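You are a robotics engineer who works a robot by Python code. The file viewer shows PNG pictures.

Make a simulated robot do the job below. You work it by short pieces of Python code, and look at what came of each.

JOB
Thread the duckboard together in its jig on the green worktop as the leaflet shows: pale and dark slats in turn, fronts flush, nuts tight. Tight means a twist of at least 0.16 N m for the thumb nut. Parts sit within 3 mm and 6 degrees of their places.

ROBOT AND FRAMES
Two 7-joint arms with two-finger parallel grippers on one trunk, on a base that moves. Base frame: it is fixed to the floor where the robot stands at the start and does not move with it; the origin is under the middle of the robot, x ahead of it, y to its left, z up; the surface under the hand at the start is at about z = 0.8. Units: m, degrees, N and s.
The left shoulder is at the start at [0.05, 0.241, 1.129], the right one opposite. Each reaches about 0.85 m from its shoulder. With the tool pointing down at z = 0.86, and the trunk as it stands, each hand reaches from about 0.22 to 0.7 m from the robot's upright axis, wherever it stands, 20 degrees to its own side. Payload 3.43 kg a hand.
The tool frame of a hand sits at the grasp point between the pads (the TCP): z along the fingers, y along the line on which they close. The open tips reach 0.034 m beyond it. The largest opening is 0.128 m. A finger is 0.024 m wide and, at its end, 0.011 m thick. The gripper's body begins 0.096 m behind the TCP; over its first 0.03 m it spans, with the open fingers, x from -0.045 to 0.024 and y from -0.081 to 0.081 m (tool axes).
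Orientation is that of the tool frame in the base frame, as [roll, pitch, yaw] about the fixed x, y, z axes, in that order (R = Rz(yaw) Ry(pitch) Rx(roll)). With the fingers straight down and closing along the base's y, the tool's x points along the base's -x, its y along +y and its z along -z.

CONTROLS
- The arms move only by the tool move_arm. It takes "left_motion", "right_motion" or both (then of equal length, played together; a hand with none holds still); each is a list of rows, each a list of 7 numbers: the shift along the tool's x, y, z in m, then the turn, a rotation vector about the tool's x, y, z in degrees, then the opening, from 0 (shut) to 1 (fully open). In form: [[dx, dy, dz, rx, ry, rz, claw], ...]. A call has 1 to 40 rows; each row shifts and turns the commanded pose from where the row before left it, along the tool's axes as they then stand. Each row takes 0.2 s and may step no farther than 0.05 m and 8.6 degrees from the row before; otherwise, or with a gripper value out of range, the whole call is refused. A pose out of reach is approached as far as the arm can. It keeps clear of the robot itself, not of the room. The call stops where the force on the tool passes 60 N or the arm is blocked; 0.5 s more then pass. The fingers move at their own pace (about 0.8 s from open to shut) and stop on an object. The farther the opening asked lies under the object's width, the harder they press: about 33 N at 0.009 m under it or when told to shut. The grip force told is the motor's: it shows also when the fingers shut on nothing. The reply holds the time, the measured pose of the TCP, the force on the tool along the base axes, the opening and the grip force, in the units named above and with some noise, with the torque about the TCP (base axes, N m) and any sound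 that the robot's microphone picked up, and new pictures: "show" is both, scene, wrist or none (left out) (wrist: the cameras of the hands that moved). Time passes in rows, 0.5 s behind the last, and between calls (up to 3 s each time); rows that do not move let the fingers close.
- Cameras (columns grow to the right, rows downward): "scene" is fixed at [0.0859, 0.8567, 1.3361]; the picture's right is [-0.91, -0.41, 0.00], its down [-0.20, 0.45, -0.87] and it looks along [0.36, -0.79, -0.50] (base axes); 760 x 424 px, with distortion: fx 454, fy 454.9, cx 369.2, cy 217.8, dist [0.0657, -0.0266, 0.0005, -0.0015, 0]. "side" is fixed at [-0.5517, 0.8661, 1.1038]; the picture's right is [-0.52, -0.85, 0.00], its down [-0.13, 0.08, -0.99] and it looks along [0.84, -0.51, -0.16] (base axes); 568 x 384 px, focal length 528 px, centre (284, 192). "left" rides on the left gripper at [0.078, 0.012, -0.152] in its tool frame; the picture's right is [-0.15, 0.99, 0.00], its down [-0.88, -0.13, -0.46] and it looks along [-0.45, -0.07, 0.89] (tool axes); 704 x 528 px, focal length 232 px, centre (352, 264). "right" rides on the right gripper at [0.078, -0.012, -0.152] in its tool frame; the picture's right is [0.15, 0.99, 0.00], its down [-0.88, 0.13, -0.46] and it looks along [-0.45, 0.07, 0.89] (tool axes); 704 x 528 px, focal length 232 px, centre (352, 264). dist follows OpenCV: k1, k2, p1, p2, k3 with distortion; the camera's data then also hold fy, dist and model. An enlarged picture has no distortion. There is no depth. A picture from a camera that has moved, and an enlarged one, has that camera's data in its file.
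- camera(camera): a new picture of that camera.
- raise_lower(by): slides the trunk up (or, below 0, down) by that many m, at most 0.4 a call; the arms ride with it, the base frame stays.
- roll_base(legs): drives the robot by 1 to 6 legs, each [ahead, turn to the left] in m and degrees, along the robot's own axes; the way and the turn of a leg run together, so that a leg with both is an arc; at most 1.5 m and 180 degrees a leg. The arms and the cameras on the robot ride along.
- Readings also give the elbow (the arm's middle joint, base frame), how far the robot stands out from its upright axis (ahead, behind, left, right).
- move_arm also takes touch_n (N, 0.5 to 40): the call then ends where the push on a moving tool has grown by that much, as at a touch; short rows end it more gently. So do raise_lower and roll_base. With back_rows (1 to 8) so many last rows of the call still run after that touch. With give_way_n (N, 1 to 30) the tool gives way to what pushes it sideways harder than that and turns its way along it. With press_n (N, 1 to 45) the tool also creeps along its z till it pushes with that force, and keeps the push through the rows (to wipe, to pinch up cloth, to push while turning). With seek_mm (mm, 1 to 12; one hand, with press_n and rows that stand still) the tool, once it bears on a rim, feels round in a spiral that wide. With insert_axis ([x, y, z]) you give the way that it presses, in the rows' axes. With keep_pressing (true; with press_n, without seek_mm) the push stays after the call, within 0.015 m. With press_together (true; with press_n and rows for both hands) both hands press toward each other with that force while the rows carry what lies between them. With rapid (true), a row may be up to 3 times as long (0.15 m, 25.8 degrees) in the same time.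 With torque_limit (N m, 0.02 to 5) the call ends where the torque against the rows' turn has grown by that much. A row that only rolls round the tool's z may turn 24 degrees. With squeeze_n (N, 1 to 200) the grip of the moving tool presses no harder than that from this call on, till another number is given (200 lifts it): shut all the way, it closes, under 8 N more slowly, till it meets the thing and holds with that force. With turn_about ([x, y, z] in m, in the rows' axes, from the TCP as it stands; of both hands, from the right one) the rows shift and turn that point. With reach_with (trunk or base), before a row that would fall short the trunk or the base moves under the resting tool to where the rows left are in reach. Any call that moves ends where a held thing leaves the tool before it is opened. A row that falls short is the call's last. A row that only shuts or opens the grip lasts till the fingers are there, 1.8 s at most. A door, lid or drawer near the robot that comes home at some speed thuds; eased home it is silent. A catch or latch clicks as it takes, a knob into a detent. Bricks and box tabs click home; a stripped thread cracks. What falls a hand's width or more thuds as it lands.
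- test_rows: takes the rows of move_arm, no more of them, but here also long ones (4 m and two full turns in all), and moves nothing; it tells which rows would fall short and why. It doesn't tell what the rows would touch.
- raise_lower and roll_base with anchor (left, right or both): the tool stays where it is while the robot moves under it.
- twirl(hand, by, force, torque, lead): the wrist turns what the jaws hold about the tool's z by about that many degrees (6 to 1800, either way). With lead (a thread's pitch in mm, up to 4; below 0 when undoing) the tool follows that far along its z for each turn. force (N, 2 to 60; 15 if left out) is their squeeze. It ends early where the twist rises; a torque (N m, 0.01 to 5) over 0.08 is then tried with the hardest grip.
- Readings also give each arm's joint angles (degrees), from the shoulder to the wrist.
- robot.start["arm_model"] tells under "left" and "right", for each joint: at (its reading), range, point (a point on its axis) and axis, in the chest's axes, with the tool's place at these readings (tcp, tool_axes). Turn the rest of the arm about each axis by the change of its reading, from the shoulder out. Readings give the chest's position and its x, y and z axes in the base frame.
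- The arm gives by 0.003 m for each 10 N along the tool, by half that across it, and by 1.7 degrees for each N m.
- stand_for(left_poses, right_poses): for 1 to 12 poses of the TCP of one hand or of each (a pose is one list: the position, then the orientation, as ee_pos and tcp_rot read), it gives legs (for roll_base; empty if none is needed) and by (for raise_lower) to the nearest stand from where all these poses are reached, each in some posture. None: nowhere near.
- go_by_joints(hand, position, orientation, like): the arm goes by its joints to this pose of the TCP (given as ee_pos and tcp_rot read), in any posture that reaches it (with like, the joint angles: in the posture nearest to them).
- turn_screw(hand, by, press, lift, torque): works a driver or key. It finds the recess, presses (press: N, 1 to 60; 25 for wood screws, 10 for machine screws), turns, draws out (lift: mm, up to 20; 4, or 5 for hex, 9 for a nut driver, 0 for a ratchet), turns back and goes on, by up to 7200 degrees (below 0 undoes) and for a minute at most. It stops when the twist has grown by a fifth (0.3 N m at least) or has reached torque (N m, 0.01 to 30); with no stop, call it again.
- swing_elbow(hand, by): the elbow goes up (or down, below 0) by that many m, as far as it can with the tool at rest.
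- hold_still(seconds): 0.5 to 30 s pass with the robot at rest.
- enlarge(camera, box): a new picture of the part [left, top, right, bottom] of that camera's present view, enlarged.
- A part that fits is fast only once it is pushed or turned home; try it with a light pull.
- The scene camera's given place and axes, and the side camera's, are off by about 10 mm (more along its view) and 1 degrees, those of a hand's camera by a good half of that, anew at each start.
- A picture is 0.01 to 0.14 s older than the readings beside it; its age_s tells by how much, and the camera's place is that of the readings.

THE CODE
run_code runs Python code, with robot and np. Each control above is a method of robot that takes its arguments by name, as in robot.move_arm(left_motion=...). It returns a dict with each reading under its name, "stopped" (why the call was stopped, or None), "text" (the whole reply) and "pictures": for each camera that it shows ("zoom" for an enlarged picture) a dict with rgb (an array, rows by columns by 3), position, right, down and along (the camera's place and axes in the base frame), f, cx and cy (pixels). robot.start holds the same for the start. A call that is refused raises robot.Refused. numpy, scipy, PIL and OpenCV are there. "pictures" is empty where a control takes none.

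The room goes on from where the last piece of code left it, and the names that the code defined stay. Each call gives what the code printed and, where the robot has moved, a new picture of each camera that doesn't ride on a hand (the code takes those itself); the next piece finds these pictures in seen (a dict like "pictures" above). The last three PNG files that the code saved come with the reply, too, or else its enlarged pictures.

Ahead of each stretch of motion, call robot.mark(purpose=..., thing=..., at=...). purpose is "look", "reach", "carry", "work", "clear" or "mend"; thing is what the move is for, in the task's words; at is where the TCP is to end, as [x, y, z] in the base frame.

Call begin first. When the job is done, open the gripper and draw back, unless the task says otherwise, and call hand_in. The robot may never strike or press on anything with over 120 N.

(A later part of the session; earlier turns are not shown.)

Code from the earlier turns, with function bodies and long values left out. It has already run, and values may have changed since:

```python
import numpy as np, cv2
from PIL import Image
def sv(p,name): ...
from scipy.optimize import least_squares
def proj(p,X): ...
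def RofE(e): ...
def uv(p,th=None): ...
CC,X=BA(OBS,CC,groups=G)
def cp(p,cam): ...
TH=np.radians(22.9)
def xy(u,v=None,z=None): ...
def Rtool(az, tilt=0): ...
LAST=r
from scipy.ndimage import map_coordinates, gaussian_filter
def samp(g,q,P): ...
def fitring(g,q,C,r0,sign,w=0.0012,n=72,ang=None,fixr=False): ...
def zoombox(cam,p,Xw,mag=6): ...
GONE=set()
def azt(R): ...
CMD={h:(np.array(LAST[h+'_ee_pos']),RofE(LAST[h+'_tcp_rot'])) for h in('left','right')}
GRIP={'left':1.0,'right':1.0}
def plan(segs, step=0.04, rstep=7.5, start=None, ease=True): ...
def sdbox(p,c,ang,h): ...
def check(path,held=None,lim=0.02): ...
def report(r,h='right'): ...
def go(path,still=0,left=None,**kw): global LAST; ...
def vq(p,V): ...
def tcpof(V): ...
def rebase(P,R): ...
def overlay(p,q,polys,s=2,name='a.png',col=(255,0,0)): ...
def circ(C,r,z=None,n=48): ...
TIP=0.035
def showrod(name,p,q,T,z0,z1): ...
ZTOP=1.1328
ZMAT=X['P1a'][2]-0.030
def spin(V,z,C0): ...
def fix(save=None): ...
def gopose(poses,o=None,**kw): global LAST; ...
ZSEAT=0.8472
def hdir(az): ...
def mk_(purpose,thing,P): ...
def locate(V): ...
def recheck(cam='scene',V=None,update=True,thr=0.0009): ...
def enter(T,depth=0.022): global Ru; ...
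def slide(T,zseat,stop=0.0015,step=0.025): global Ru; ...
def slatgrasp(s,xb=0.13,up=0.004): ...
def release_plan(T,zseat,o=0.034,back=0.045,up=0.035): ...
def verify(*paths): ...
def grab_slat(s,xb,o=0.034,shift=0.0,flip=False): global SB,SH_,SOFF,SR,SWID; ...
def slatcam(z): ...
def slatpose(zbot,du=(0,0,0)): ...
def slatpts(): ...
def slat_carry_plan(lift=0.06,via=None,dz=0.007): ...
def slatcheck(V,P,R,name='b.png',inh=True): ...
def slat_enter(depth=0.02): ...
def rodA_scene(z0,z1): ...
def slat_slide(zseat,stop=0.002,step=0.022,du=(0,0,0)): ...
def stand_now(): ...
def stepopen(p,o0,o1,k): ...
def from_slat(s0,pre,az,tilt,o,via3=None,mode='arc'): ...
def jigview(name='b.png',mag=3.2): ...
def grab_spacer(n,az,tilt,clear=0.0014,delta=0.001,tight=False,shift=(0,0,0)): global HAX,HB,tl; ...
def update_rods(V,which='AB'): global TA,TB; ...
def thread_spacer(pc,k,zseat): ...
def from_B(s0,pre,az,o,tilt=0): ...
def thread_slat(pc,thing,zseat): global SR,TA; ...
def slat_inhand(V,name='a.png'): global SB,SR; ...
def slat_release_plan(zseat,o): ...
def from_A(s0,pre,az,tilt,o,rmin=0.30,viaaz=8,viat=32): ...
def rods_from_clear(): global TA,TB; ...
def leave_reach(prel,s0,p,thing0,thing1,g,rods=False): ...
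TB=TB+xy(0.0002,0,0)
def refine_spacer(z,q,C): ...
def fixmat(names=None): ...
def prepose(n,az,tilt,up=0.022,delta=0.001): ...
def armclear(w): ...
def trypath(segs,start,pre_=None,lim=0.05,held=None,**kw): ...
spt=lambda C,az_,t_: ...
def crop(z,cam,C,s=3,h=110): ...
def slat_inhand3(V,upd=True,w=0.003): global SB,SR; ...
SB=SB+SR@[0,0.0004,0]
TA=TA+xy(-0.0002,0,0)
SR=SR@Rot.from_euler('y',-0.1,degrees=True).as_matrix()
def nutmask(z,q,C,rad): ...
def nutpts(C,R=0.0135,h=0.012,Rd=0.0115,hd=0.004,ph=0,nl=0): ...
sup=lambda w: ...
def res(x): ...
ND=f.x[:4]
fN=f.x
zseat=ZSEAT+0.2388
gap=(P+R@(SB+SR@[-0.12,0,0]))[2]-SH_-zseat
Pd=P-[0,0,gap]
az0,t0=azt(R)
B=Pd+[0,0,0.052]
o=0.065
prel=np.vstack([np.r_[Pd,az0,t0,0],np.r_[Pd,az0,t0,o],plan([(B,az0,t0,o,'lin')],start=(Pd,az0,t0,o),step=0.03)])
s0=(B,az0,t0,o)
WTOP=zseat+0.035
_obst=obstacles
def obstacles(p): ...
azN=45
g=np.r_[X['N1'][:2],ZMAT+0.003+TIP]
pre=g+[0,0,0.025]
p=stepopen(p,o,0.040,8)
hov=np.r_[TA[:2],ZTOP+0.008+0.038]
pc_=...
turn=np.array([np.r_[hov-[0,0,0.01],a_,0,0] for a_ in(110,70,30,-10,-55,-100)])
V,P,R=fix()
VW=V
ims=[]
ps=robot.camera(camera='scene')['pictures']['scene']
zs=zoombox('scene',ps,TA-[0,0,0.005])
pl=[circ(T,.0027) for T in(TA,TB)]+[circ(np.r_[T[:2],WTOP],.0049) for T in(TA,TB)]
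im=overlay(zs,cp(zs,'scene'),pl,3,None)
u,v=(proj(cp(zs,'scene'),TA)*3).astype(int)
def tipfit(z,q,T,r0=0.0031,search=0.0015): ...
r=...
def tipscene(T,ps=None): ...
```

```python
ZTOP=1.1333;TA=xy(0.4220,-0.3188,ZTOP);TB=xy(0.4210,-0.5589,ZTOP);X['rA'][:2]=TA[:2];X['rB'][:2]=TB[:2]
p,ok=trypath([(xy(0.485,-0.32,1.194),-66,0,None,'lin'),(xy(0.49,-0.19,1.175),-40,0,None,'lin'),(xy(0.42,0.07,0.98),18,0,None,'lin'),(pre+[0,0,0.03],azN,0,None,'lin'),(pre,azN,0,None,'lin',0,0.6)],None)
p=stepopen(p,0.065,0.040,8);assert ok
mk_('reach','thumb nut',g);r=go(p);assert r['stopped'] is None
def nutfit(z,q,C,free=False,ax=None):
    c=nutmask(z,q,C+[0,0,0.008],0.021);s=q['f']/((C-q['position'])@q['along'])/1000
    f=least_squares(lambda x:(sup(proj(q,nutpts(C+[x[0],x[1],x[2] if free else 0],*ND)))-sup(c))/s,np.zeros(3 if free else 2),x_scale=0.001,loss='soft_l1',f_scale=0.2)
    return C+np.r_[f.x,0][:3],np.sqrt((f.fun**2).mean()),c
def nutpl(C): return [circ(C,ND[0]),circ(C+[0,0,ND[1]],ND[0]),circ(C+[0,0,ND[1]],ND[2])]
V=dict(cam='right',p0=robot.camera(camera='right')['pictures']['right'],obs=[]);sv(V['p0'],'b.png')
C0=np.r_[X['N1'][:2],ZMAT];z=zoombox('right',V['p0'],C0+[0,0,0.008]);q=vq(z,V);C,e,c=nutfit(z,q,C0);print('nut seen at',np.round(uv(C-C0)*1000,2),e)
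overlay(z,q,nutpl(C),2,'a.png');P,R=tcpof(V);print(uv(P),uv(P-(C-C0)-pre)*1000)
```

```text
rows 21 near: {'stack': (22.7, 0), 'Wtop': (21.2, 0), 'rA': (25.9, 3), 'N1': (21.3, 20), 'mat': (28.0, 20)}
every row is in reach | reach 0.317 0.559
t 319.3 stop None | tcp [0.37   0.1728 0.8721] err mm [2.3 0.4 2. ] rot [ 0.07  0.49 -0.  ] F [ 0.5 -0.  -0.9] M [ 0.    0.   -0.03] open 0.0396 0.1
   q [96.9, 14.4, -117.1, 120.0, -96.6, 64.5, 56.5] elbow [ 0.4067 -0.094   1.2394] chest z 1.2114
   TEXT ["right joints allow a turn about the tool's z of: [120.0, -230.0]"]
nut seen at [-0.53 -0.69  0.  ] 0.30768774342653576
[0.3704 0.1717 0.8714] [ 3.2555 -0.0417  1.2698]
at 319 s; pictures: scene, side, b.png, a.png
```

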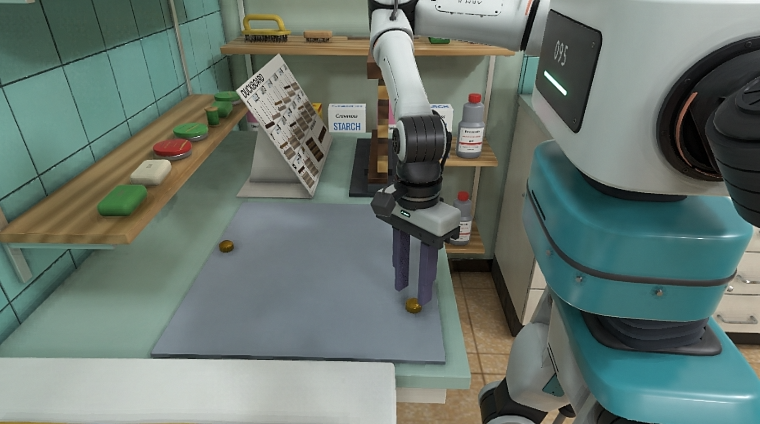

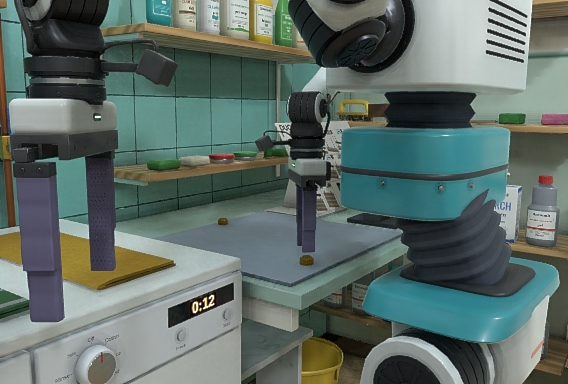

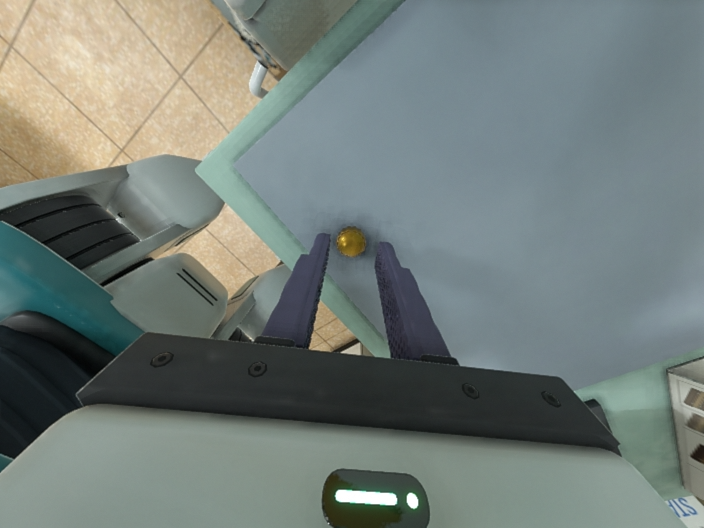

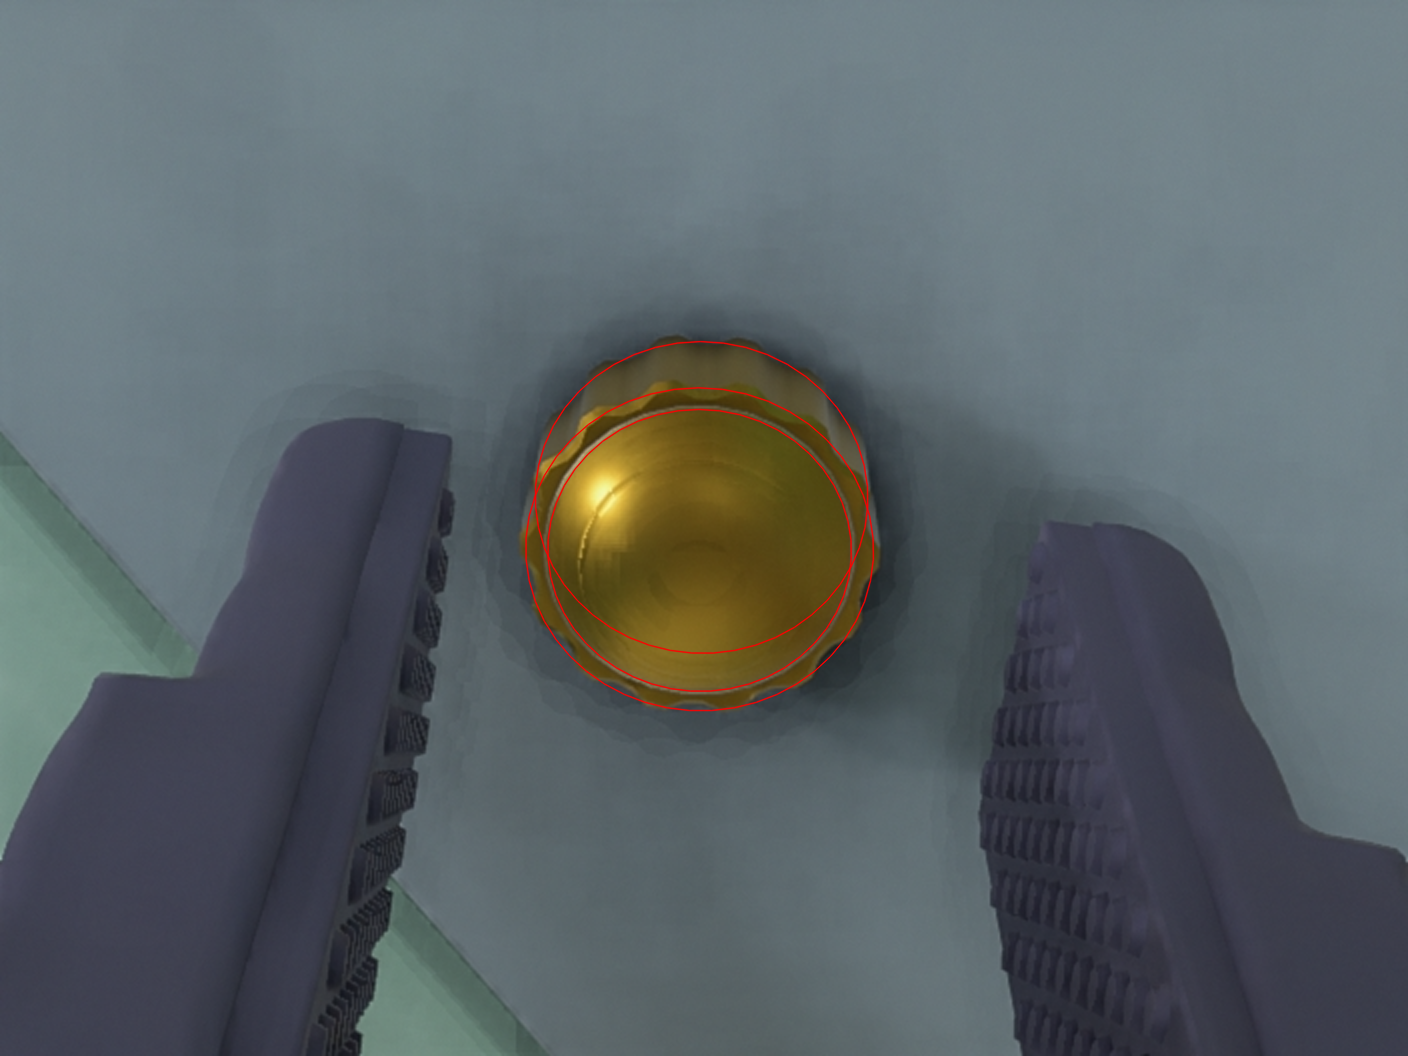

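```python
ND=np.array([0.0138,0.011,0.0119,0.0053])
def ringfit(z,q,C,r0=0.01195,w=0.0008,fixr=False):
    # bright thin line at the dome's foot
    im=np.asarray(z['rgb']).astype(np.float32);gb=gaussian_filter(im[...,2],0.6);a=np.linspace(0,2*np.pi,120,endpoint=False);C=np.array(C,float);r=r0
    for it in range(3):
        rr=r+np.arange(-w,w+1e-9,0.00002);Pp=C+np.stack([np.cos(a)[:,None]*rr,np.sin(a)[:,None]*rr,np.zeros((len(a),len(rr)))],-1)
        v=gaussian_filter(samp(gb,q,Pp),(0.7,0),mode='wrap');d=-gaussian_filter(v,(0,6),order=(0,2),mode='nearest');k=d[:,5:-5].argmax(1)+5;e=Pp[np.arange(len(a)),k,:2]
        f=least_squares(lambda x:np.linalg.norm(e*1000-x[:2],axis=1)-(r0*1000 if fixr else x[2]),np.r_[C[:2],r]*1000,loss='cauchy',f_scale=0.06);C[:2]=f.x[:2]/1000;r=r0 if fixr else f.x[2]/1000;w*=0.75
    return C,r,float(np.mean(abs(f.fun)<0.1))
Cr,RR,okr=ringfit(z,q,C+[0,0,0.011]);print(np.round(uv(Cr-C0)*1000,2),RR,okr)
P,R=tcpof(V);rebase(P-np.r_[(Cr-C0)[:2],-0.0002],R)
def grab_nut(n,az,o=0.040):
    global NB,NAX
    g=np.r_[X[n][:2],ZMAT+0.003+TIP];R_=Rtool(az,0);P=CMD['right'][0];h=P[2]-g[2]
    ps_=[(g+[0,0,h*0.75],R_),(g+[0,0,h*0.42],R_),(g+[0,0,h*0.14],R_),(g,R_)]
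    r=gopose(ps_+[(g,R_)],o=[o]*4+[0]);GONE.add(n)
    V=dict(cam='right',p0=robot.camera(camera='right')['pictures']['right'],obs=[]);P,R=tcpof(V)
    C0=np.r_[X[n][:2],ZMAT];z=zoombox('right',V['p0'],C0+[0,0,0.008]);q=vq(z,V);C,e,c=nutfit(z,q,np.r_[P[:2],ZMAT]);Cr,rr,okr=ringfit(z,q,C+[0,0,0.011])
    print('silh',np.round(R.T@(C-P)*1000,2),e,'ring',np.round(R.T@(Cr-[0,0,0.011]-P)*1000,2),round(rr*1000,3),okr)
    NB=R.T@(Cr-[0,0,0.011]-P);NAX=R.T@[0,0,1.];overlay(z,q,nutpl(Cr-[0,0,0.011]),2,'a.png')
    ps=robot.camera(camera='scene')['pictures']['scene'];zs=zoombox('scene',ps,C0+[0,0,0.008]);qs=cp(zs,'scene');Pc,Rc=CMD['right']
    pl=nutpl(C0)+[np.array([Pc+Rc@[x,s_*0.0135,TIP] for x in(-0.012,0.012)]) for s_ in(-1,1)]
    im=overlay(zs,qs,pl,4,None);u,v=(proj(qs,C0+[0,0,0.008])*4).astype(int);Image.fromarray(im[max(v-400,0):v+400,max(u-500,0):u+500]).save('b.png')
    return r
r=grab_nut('N1',azN)
```

```text
[-0.53 -0.66 11.  ] 0.011908132521027138 1.0
rebase [ 3.26 -0.07  1.47] [ 0.17  0.49 -0.08]
t 321.1 stop None | tcp [0.3667 0.1734 0.8453] err mm [-1.1  0.9  0.2] rot [ 0.07  0.07 -0.2 ] F [-0.2 -0.7  0.8] M [0.   0.01 0.03] open 0.0259 33.4
   q [93.7, 13.1, -119.7, 118.9, -101.4, 63.0, 58.6] elbow [ 0.4099 -0.091   1.2199] chest z 1.2114
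   TEXT ["right joints allow a turn about the tool's z of: [120.0, -230.0]"]
silh [-0.4  -0.2  38.34] 0.22926264037913466 ring [-0.5  -0.22 38.34] 11.944 1.0
at 321 s; pictures: scene, side, a.png, b.png
```

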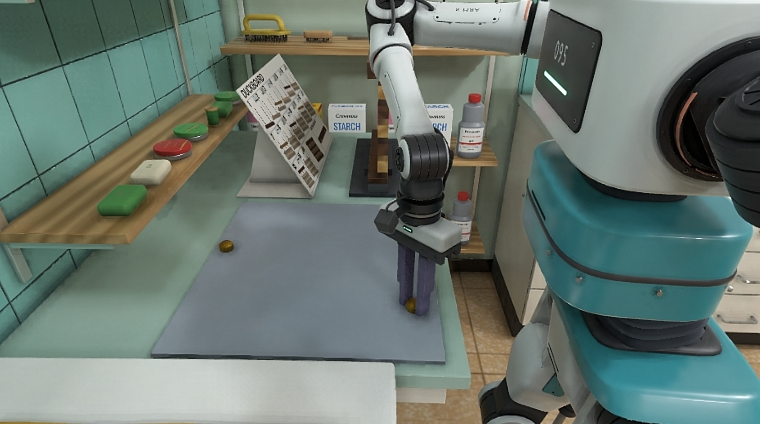

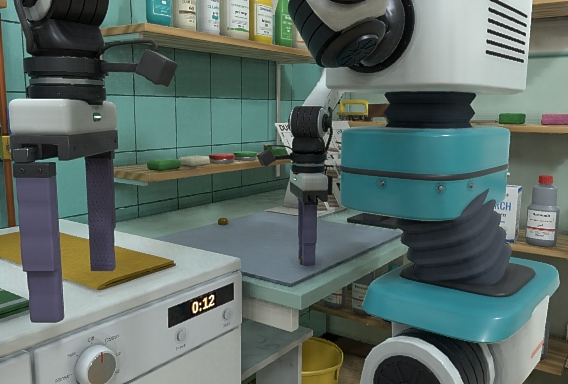

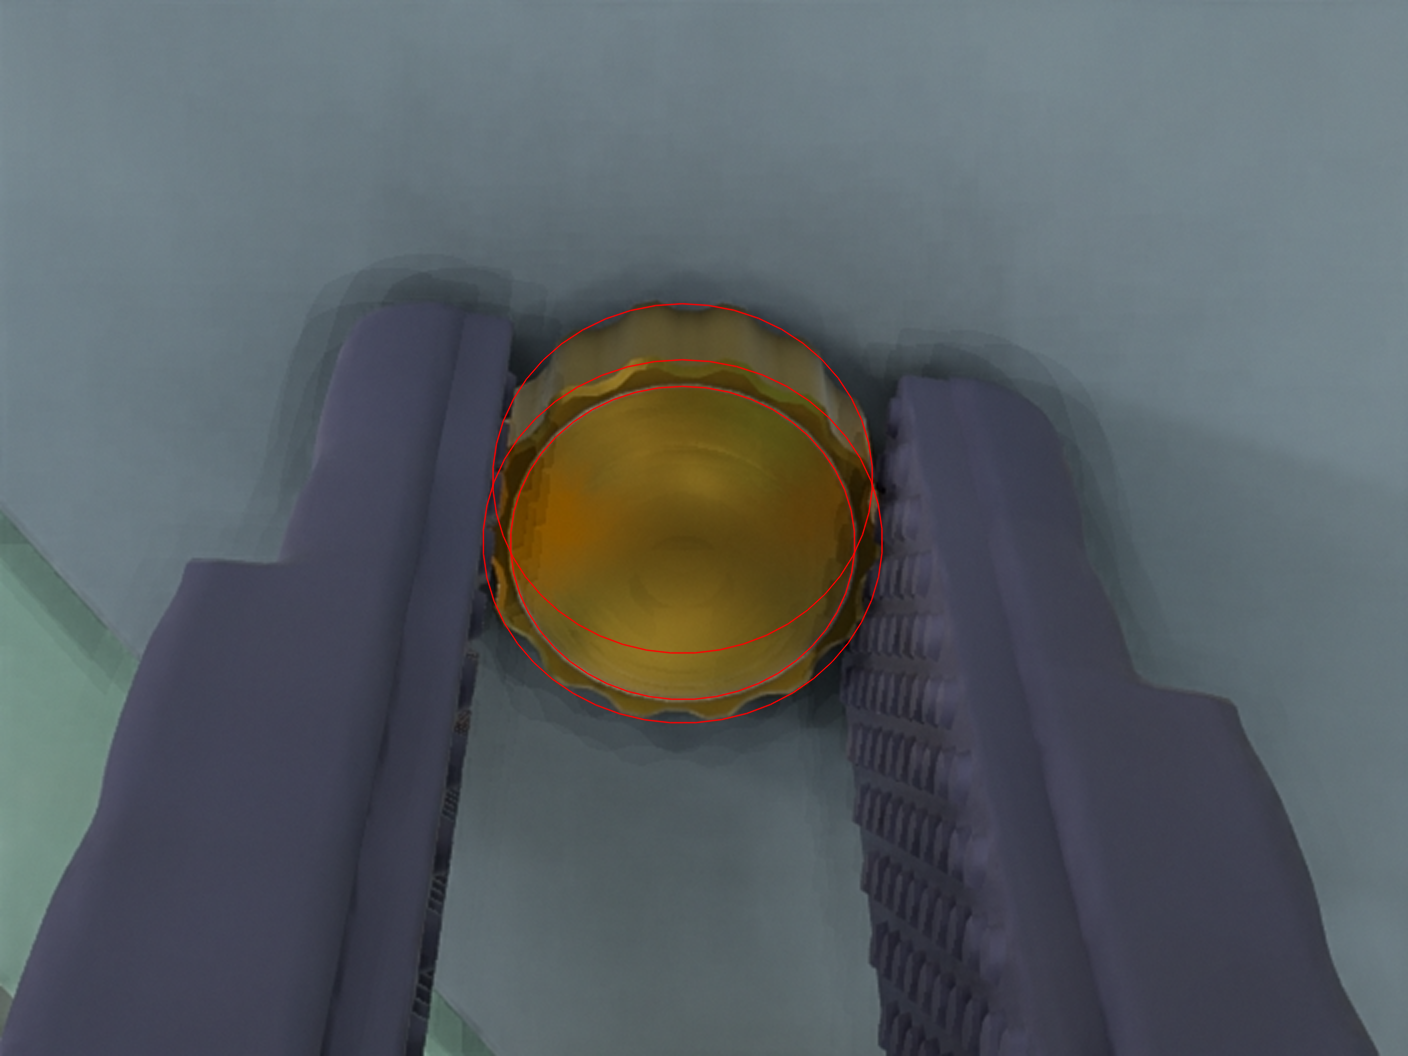

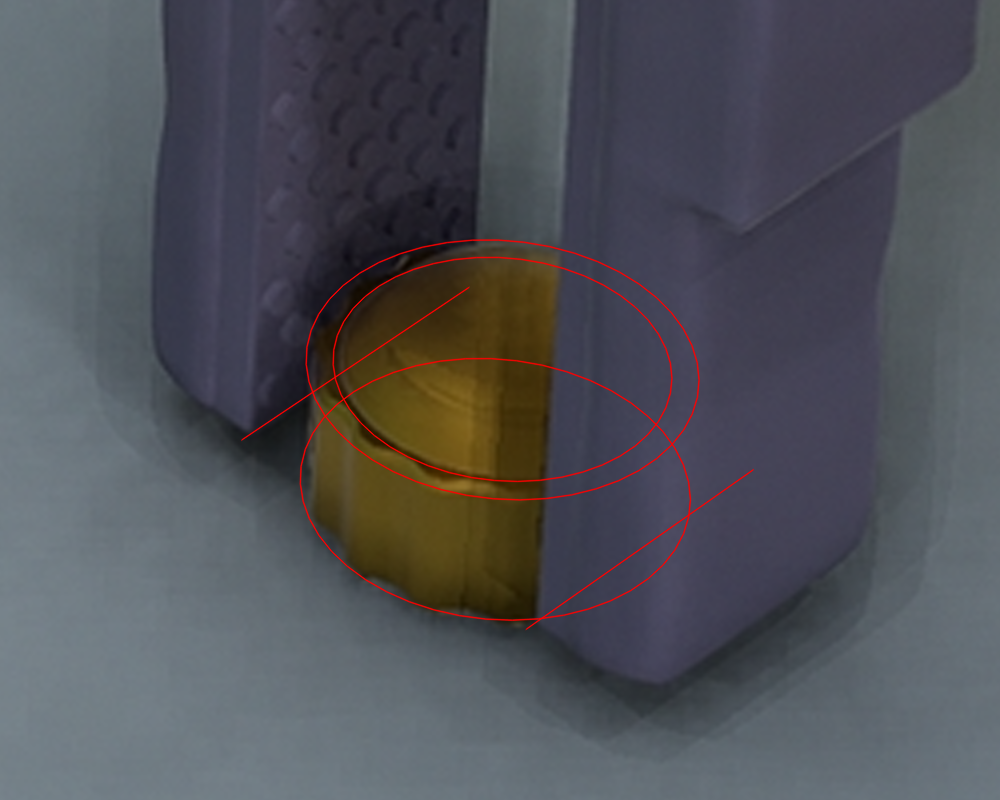

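```python
NB[2]=0.0382
def nuttcp(C,az): return np.array(C)-Rtool(az,0)@NB
P,R=CMD['right'];hov=nuttcp(TA+[0,0,0.008],110)
pc=plan([(P+[0,0,0.05],azN,0,None,'lin'),(xy(0.43,0.03,1.02),65,0,None,'lin'),(xy(0.475,-0.19,1.19),90,0,None,'lin'),(hov+[0,0,0.016],110,0,None,'lin'),(hov,110,0,None,'lin',0,0.4)])
npts=np.vstack([circ(NB,0.014,n=13),circ(NB-[0,0,0.011],0.014,n=13)])
check(pc,npts,lim=0.05);assert verify(pc)
mk_('carry','thumb nut',nuttcp(TA-[0,0,0.002],110));r=go(pc,still=1)
def nutcheck(T,V=None,name='a.png',upd=True):
    global NB
    V,P,R=fix();
    z=zoombox('right',V['p0'],P+R@(NB-[0,0,0.008]));q=vq(z,V);C0=P+R@NB
    Cr,rr,okr=ringfit(z,q,C0+[0,0,0.011],w=0.0012);C=Cr-[0,0,0.011]
    print('in hand',np.round(R.T@(C-P)*1000,2),'ring r',round(rr*1000,3),okr,'| nut - tip',np.round(uv(C-T)*1000,2),'tool axis - tip',np.round(uv(P+R@[0,0,NB[2]]-T)[:2]*1000,2),'axis',np.round(np.degrees(uv(R@NAX)[:2]),2),'tool',np.round(np.degrees(uv(-R[:,2])[:2]),2))
    if upd and okr>0.7: NB=R.T@(C-P)
    a=overlay(z,q,nutpl(C),2,None);u,v=(proj(q,C+[0,0,0.008])*2).astype(int);a=np.pad(a,((350,350),(350,350),(0,0)))[v:v+700,u:u+700]
    ps=robot.camera(camera='scene')['pictures']['scene'];zs=zoombox('scene',ps,T);qs=cp(zs,'scene')
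    b=overlay(zs,qs,nutpl(C)+[circ(T,.0029),circ(np.r_[T[:2],WTOP],.0049)],5,None);u,v=(proj(qs,T+[0,0,0.004])*5).astype(int);b=np.pad(b,((350,350),(350,350),(0,0)))[v:v+700,u:u+700]
    Image.fromarray(np.hstack([a,b])).save(name);return V,P,R,C
V,P,R,C=nutcheck(TA);rebase(P,R);sv(V['p0'],'b.png');tipscene(TA)
```

```text
rows 19 near: {'mat': (19.6, 0), 'Wtop': (18.8, 18), 'stack': (20.3, 18), 'rA': (12.8, 18)}
every row is in reach | reach 0.314 0.484
t 325.8 stop None | tcp [ 0.4162 -0.3168  1.1823] err mm [-5.8  1.4  2.8] rot [ 0.03 -0.09 -0.3 ] F [ 0.   0.1 -1.2] M [-0.03  0.04  0.02] open 0.0259 32.8
   q [147.3, 75.8, -121.4, 85.1, -79.1, 115.4, -105.8] elbow [ 0.1456 -0.3145  1.2857] chest z 1.2129
   TEXT ["right joints allow a turn about the tool's z of: [280.0, -60.0]"]
locate n 9 [-0.54  0.32  0.26] [-0.009  0.065 -0.053] rms 0.22
in hand [-0.53 -0.28 38.2 ] ring r 11.949 1.0 | nut - tip [-4.43  2.51  9.55] tool axis - tip [-4.35  3.09] axis [-0.25 -0.07] tool [-0.1  -0.09]
rebase [-4.45  2.49  1.55] [ 0.09 -0.1  -0.29]
scene 1.1258 1.1313 off 0.33 dir [ 1.     -0.0011  0.    ] w 7.62 q 4.0
at 326 s; pictures: scene, side, a.png, b.png
```

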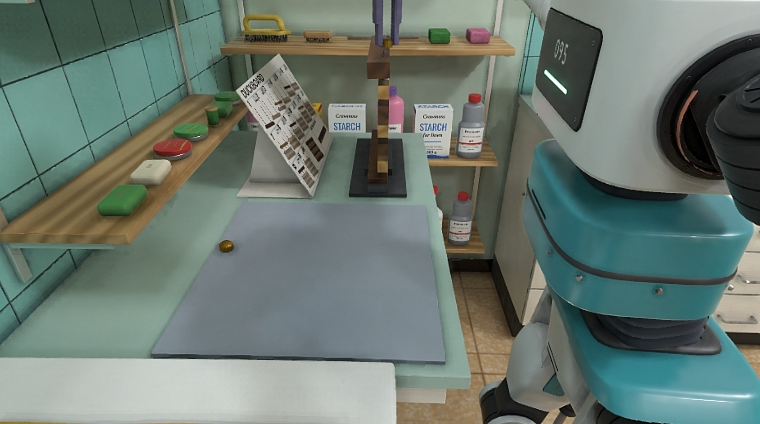

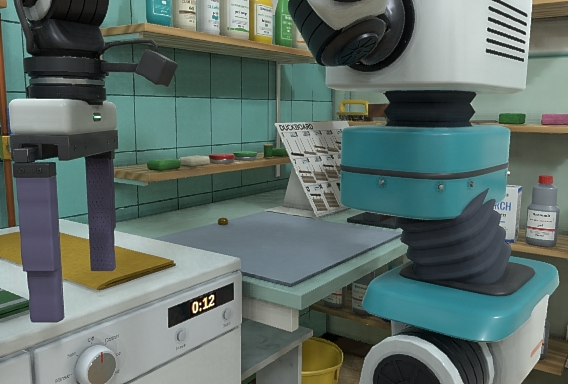

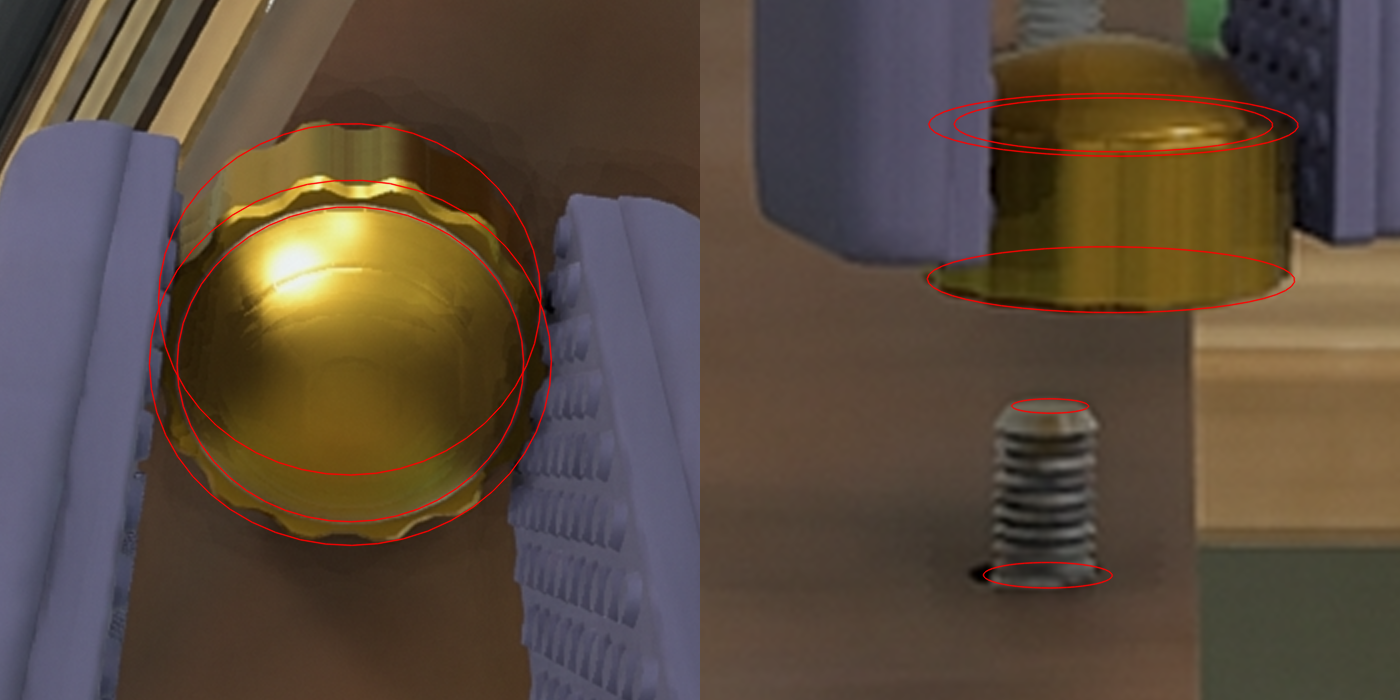

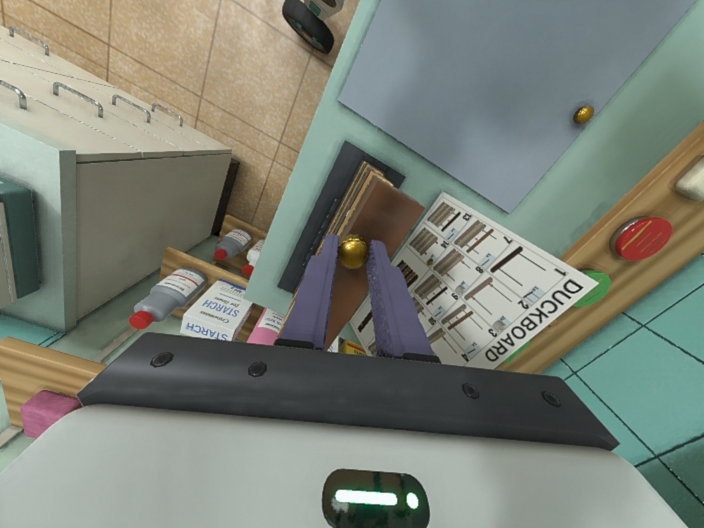

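```python
def nutpose(T,dz,az,w=1.0):
    R=Rtool(az,0);return (np.array(T)+[0,0,dz]-R@np.r_[NB[:2]*w,NB[2]],R)
r=gopose([nutpose(TA,0.005,110),nutpose(TA,0.002,110)])
V,P,R,C=nutcheck(TA);rebase(P,R)
```

```text
t 326.6 stop None | tcp [ 0.4209 -0.3187  1.1731] err mm [-1.2 -0.5 -0.4] rot [-0.28 -0.1  -0.  ] F [ 0.8 -0.5 -1.2] M [-0.02  0.03 -0.01] open 0.0259 32.5
   q [146.1, 75.8, -121.7, 84.9, -79.6, 114.1, -106.5] elbow [ 0.1467 -0.3133  1.2842] chest z 1.2129
   TEXT ["right joints allow a turn about the tool's z of: [280.0, -60.0]"]
locate n 9 [-0.06  0.47  1.09] [ 0.061  0.02  -0.006] rms 0.26
in hand [-0.49 -0.26 38.2 ] ring r 11.959 1.0 | nut - tip [-0.12  0.22  1.5 ] tool axis - tip [-0.05  0.77] axis [-0.21  0.16] tool [-0.06  0.15]
rebase [-0.17  0.28 -0.5 ] [-0.15 -0.06  0.03]
at 327 s; pictures: scene, side, a.png
```

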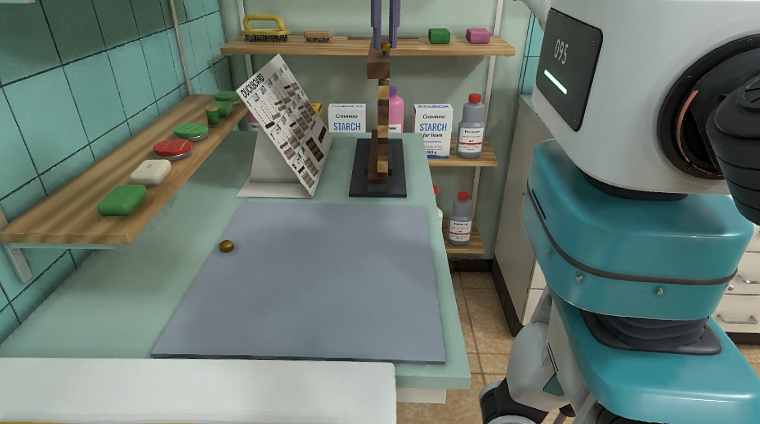

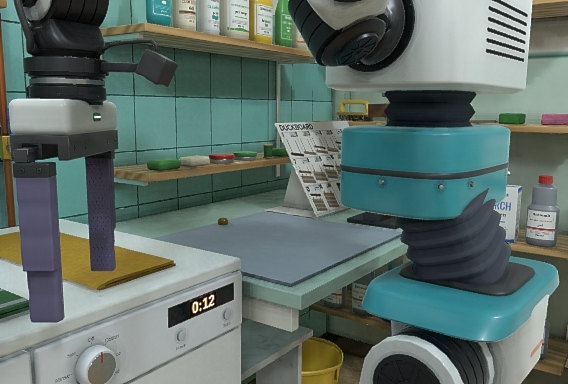

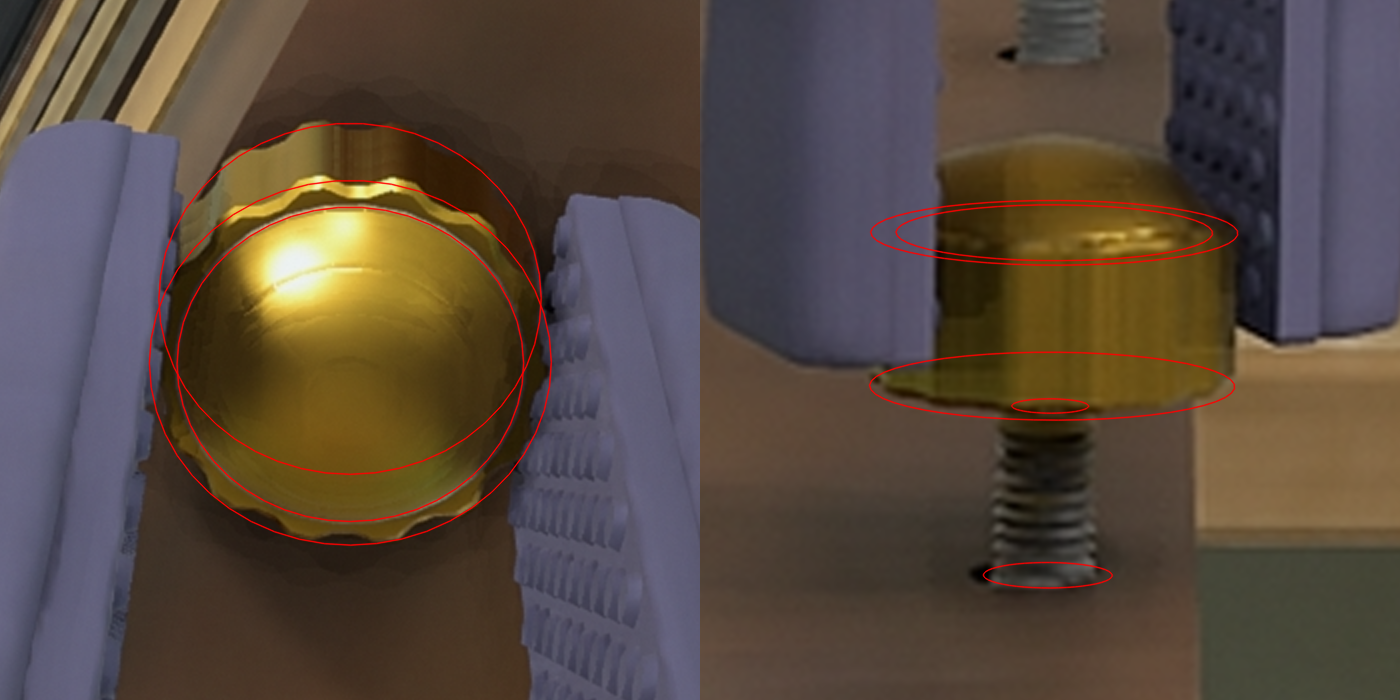

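```python
TAn=TA+xy(0.00015,0,0)
r=gopose([nutpose(TAn,dz,110) for dz in np.arange(0.0005,-0.0076,-0.001)],touch_n=4)
V,P,R,C=nutcheck(TA);rebase(P,R)
```

```text
t 329.0 stop stopped in row 9 (right hand): the force on the tool changed by as much as was asked; the commanded pose now lies on the row's line, as far along as the tool got | tcp [ 0.4216 -0.3189  1.1658] err mm [-0.6 -0.7  1.8] rot [-0.16  0.15  0.1 ] F [-2.1  0.  -0.1] M [-0.    0.02  0.02] open 0.0259 32.5
   q [145.2, 76.2, -121.8, 85.3, -79.8, 113.3, -106.5] elbow [ 0.1493 -0.3185  1.2798] chest z 1.2129
   TEXT ["right joints allow a turn about the tool's z of: [280.0, -60.0]", "stopped in row 9 (right hand): the force on the tool changed by as much as was asked; the commanded pose now lies on the row's line, as far along as the tool got"]
locate n 9 [0.44 0.06 0.45] [-0.031 -0.015 -0.021] rms 0.25
in hand [-0.48 -0.23 38.2 ] ring r 11.941 1.0 | nut - tip [ 0.5   0.06 -5.73] tool axis - tip [0.55 0.58] axis [0.03 0.08] tool [0.18 0.07]
rebase [0.45 0.08 1.77] [-0.07  0.18  0.05]
at 329 s; pictures: scene, side, a.png
```

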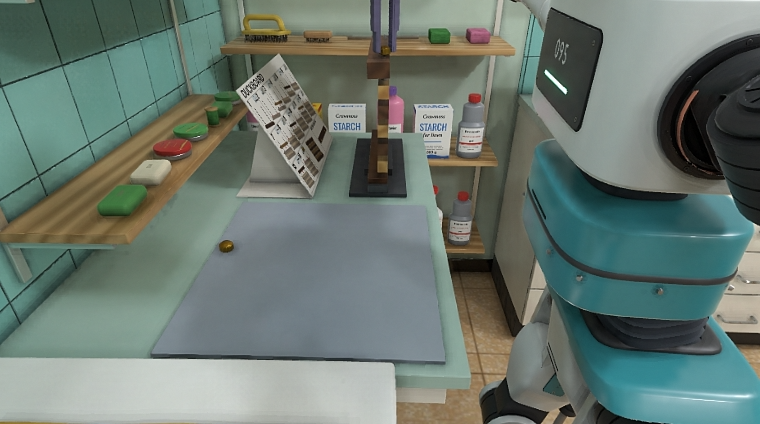

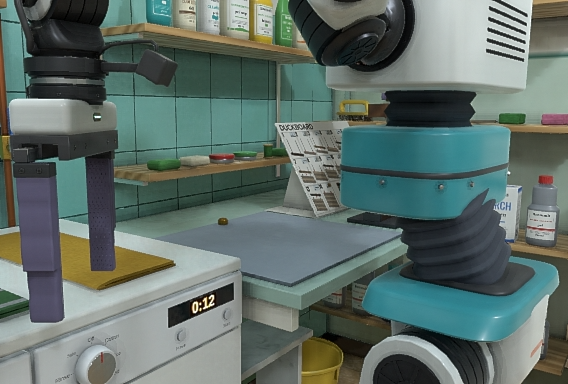

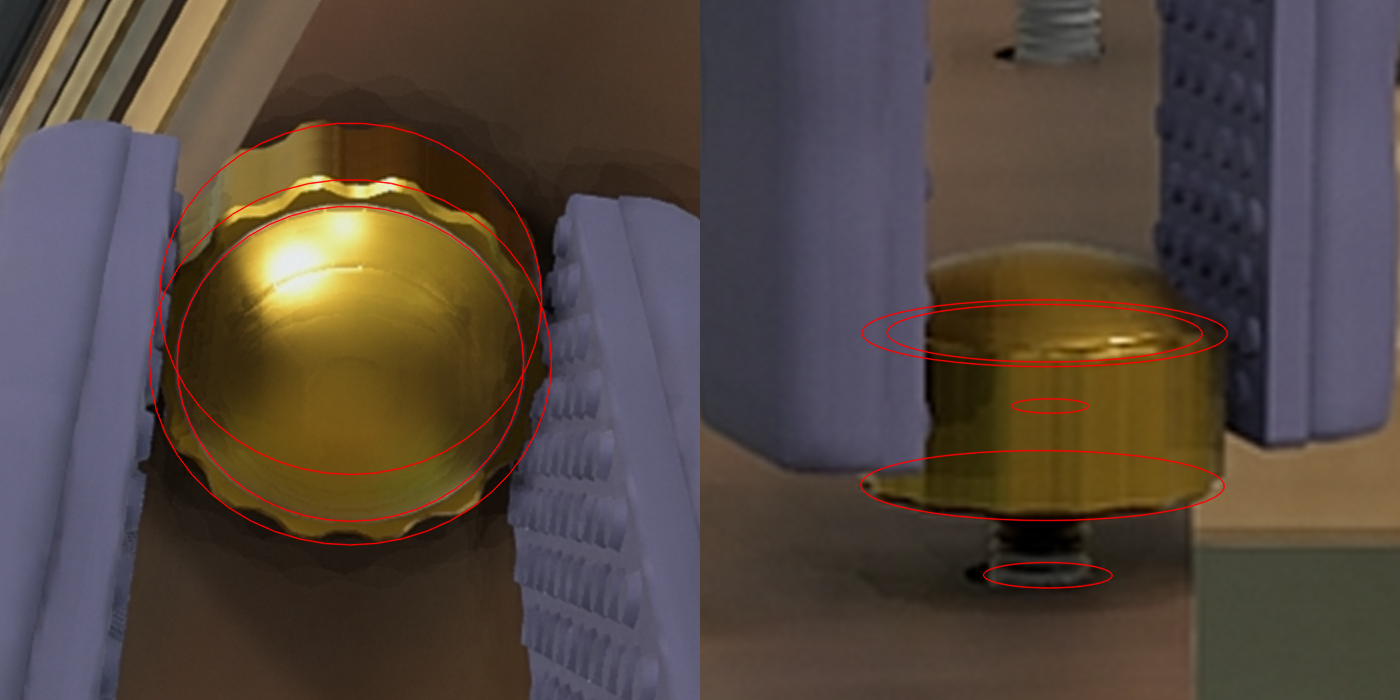

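```python
def nutz(T):
    ps=robot.camera(camera='scene')['pictures']['scene'];zs=zoombox('scene',ps,T);qs=cp(zs,'scene')
    im=gaussian_filter(np.asarray(zs['rgb']).astype(np.float32),(0.6,0.6,0));f=(im[...,1]-im[...,2])/(im.sum(2)/3+25)
    zz_=np.arange(WTOP-0.002,ZTOP+0.022,0.00002)
    pr=np.mean([samp(f,qs,np.column_stack([np.tile((T+xy(du,0,0))[:2],(len(zz_),1)),zz_])) for du in(-0.002,-0.001,0,0.001,0.002)],0)
    return zs,qs,zz_,pr
def startthread(T,deg=120,press=4):
    global LAST
    P,R=CMD['right'];d=R.T@np.r_[(T-(P+R@NB))[:2],0]
    rows=[[float(d[0]),float(d[1]),0,0,0,0,0],[0,0,0,0,0,0,0]]+[[0,0,0,0,0,15,0]]*int(deg/15)
    r=robot.move_arm(right_motion=rows,press_n=press,torque_limit=0.12,turn_about=[float(NB[0]),0,float(NB[2])]);LAST=r
    CMD['right']=(np.array(r['right_ee_pos']),RofE(r['right_tcp_rot']));report(r);print('az',azt(CMD['right'][1]));return r
mk_('work','thumb nut',np.r_[TA[:2],WTOP+NB[2]])
r=startthread(TA+xy(0.0001,0,0))
V,P,R,C=nutcheck(TA);rebase(P,R);sv(V['p0'],'b.png')
```

```text
t 331.4 stop None | tcp [ 0.4227 -0.3199  1.1639] err mm [0. 0. 0.] rot [0. 0. 0.] F [-2.1  2.5  2. ] M [0.01 0.08 0.02] open 0.0258 33.4
   q [140.1, 76.7, -115.5, 84.9, -81.0, 114.4, 13.4] elbow [ 0.1504 -0.3119  1.2748] chest z 1.2122
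   TEXT ["right joints allow a turn about the tool's z of: [160.0, -180.0]"]
az (np.float64(-9.800174533013802), np.float64(-0.1000003046169558))
locate n 8 [0.25 0.91 0.96] [-0.029 -0.042  0.078] rms 0.45
in hand [-0.5  -0.19 38.2 ] ring r 11.997 0.9583333333333334 | nut - tip [ 0.7   0.1  -5.89] tool axis - tip [ 1.16 -0.17] axis [0.16 0.02] tool [ 0.07 -0.1 ]
rebase [0.48 0.87 1.71] [-0.01 -0.01  0.11]
at 331 s; pictures: scene, side, a.png, b.png
```

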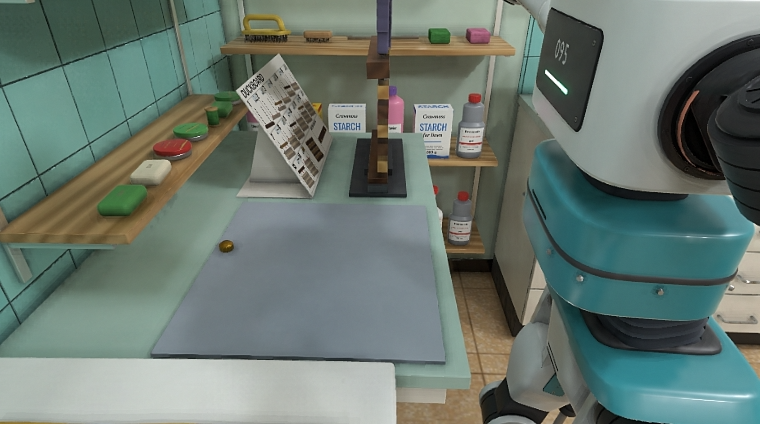

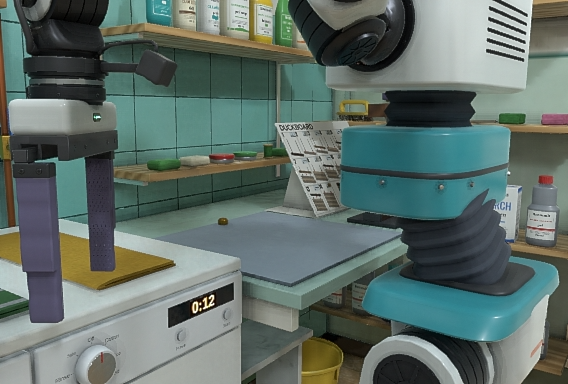

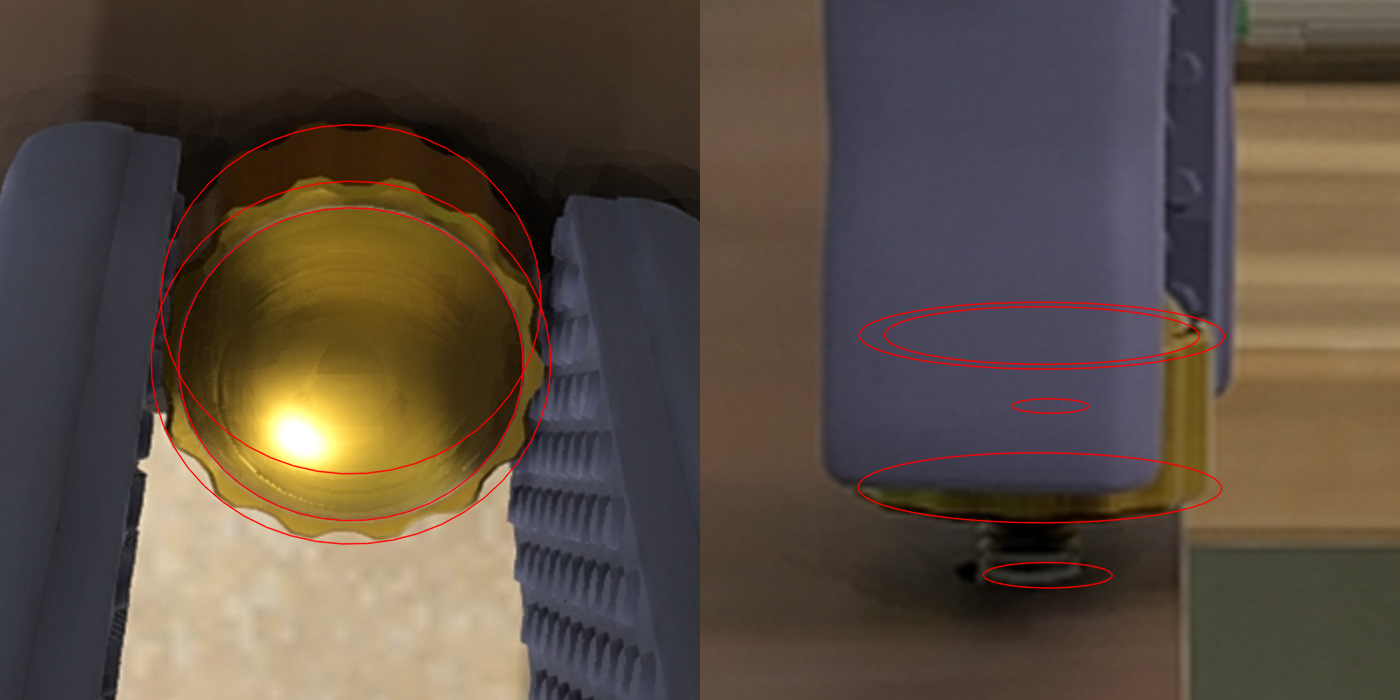

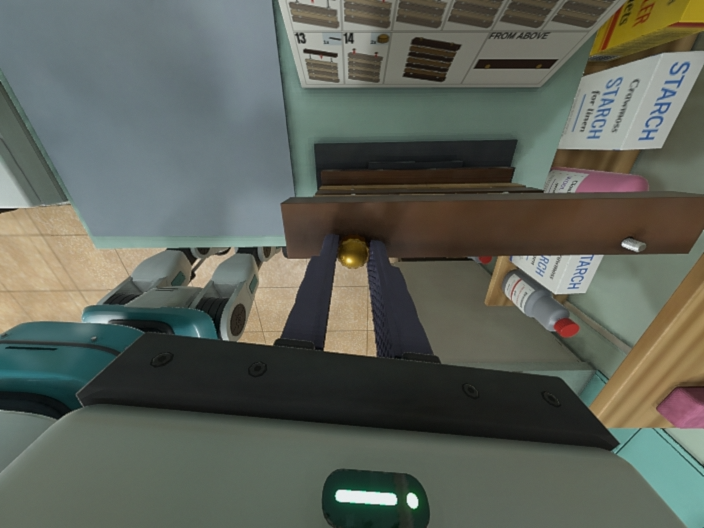

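```python
P,R=CMD['right']
r=gopose([(P+xy(-0.0011,0.0005,0.0002),R)])
r=robot.twirl(hand='right',by=720,force=15,torque=0.25,lead=1.25);LAST=r
CMD['right']=(np.array(r['right_ee_pos']),RofE(r['right_tcp_rot']));GRIP['right']=r['right_opening']/0.128;report(r);print('az',azt(CMD['right'][1]))
V,P,R,C=nutcheck(TA,upd=False);rebase(P,R);sv(V['p0'],'b.png')
```

```text
t 331.9 stop None | tcp [ 0.4213 -0.3194  1.1661] err mm [-0.8 -0.9  0.3] rot [-0.14 -0.27 -0.11] F [-0.9  1.2  3.8] M [ 0.02  0.03 -0.01] open 0.0258 32.4
   q [140.2, 77.2, -115.3, 85.5, -81.2, 114.5, 13.6] elbow [ 0.1498 -0.3164  1.2702] chest z 1.2122
   TEXT ["right joints allow a turn about the tool's z of: [160.0, -180.0]"]
t 380.1 stop the arm has no room for the strokes | tcp [ 0.4216 -0.3183  1.165 ] err mm [0. 0. 0.] rot [0. 0. 0.] F [ 0.5 -0.3  0.9] M [-0.02  0.04 -0.01] open 0.0264 16.2
   q [145.6, 76.7, -122.4, 85.9, -79.9, 112.7, 173.4] elbow [ 0.1478 -0.3152  1.2809] chest z 1.2141
   TEXT ['fingers rolled: 280.0', 'strokes: 9', 'stopped: the arm has no room for the strokes']
az (np.float64(190.2), np.float64(6.212030323694272e-18))
locate n 5 [-0.28  0.01 -0.37] [ 0.088 -0.004 -0.101] rms 0.33
in hand [ 0.21 -0.24 38.2 ] ring r 11.925 1.0 | nut - tip [ 0.34  0.49 -6.97] tool axis - tip [0.5  0.77] axis [-0.1  -0.09] tool [-0.06  0.06]
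rebase [ 0.91  0.34 -0.47] [-0.16 -0.07  0.08]
at 380 s; pictures: scene, side, a.png, b.png
```

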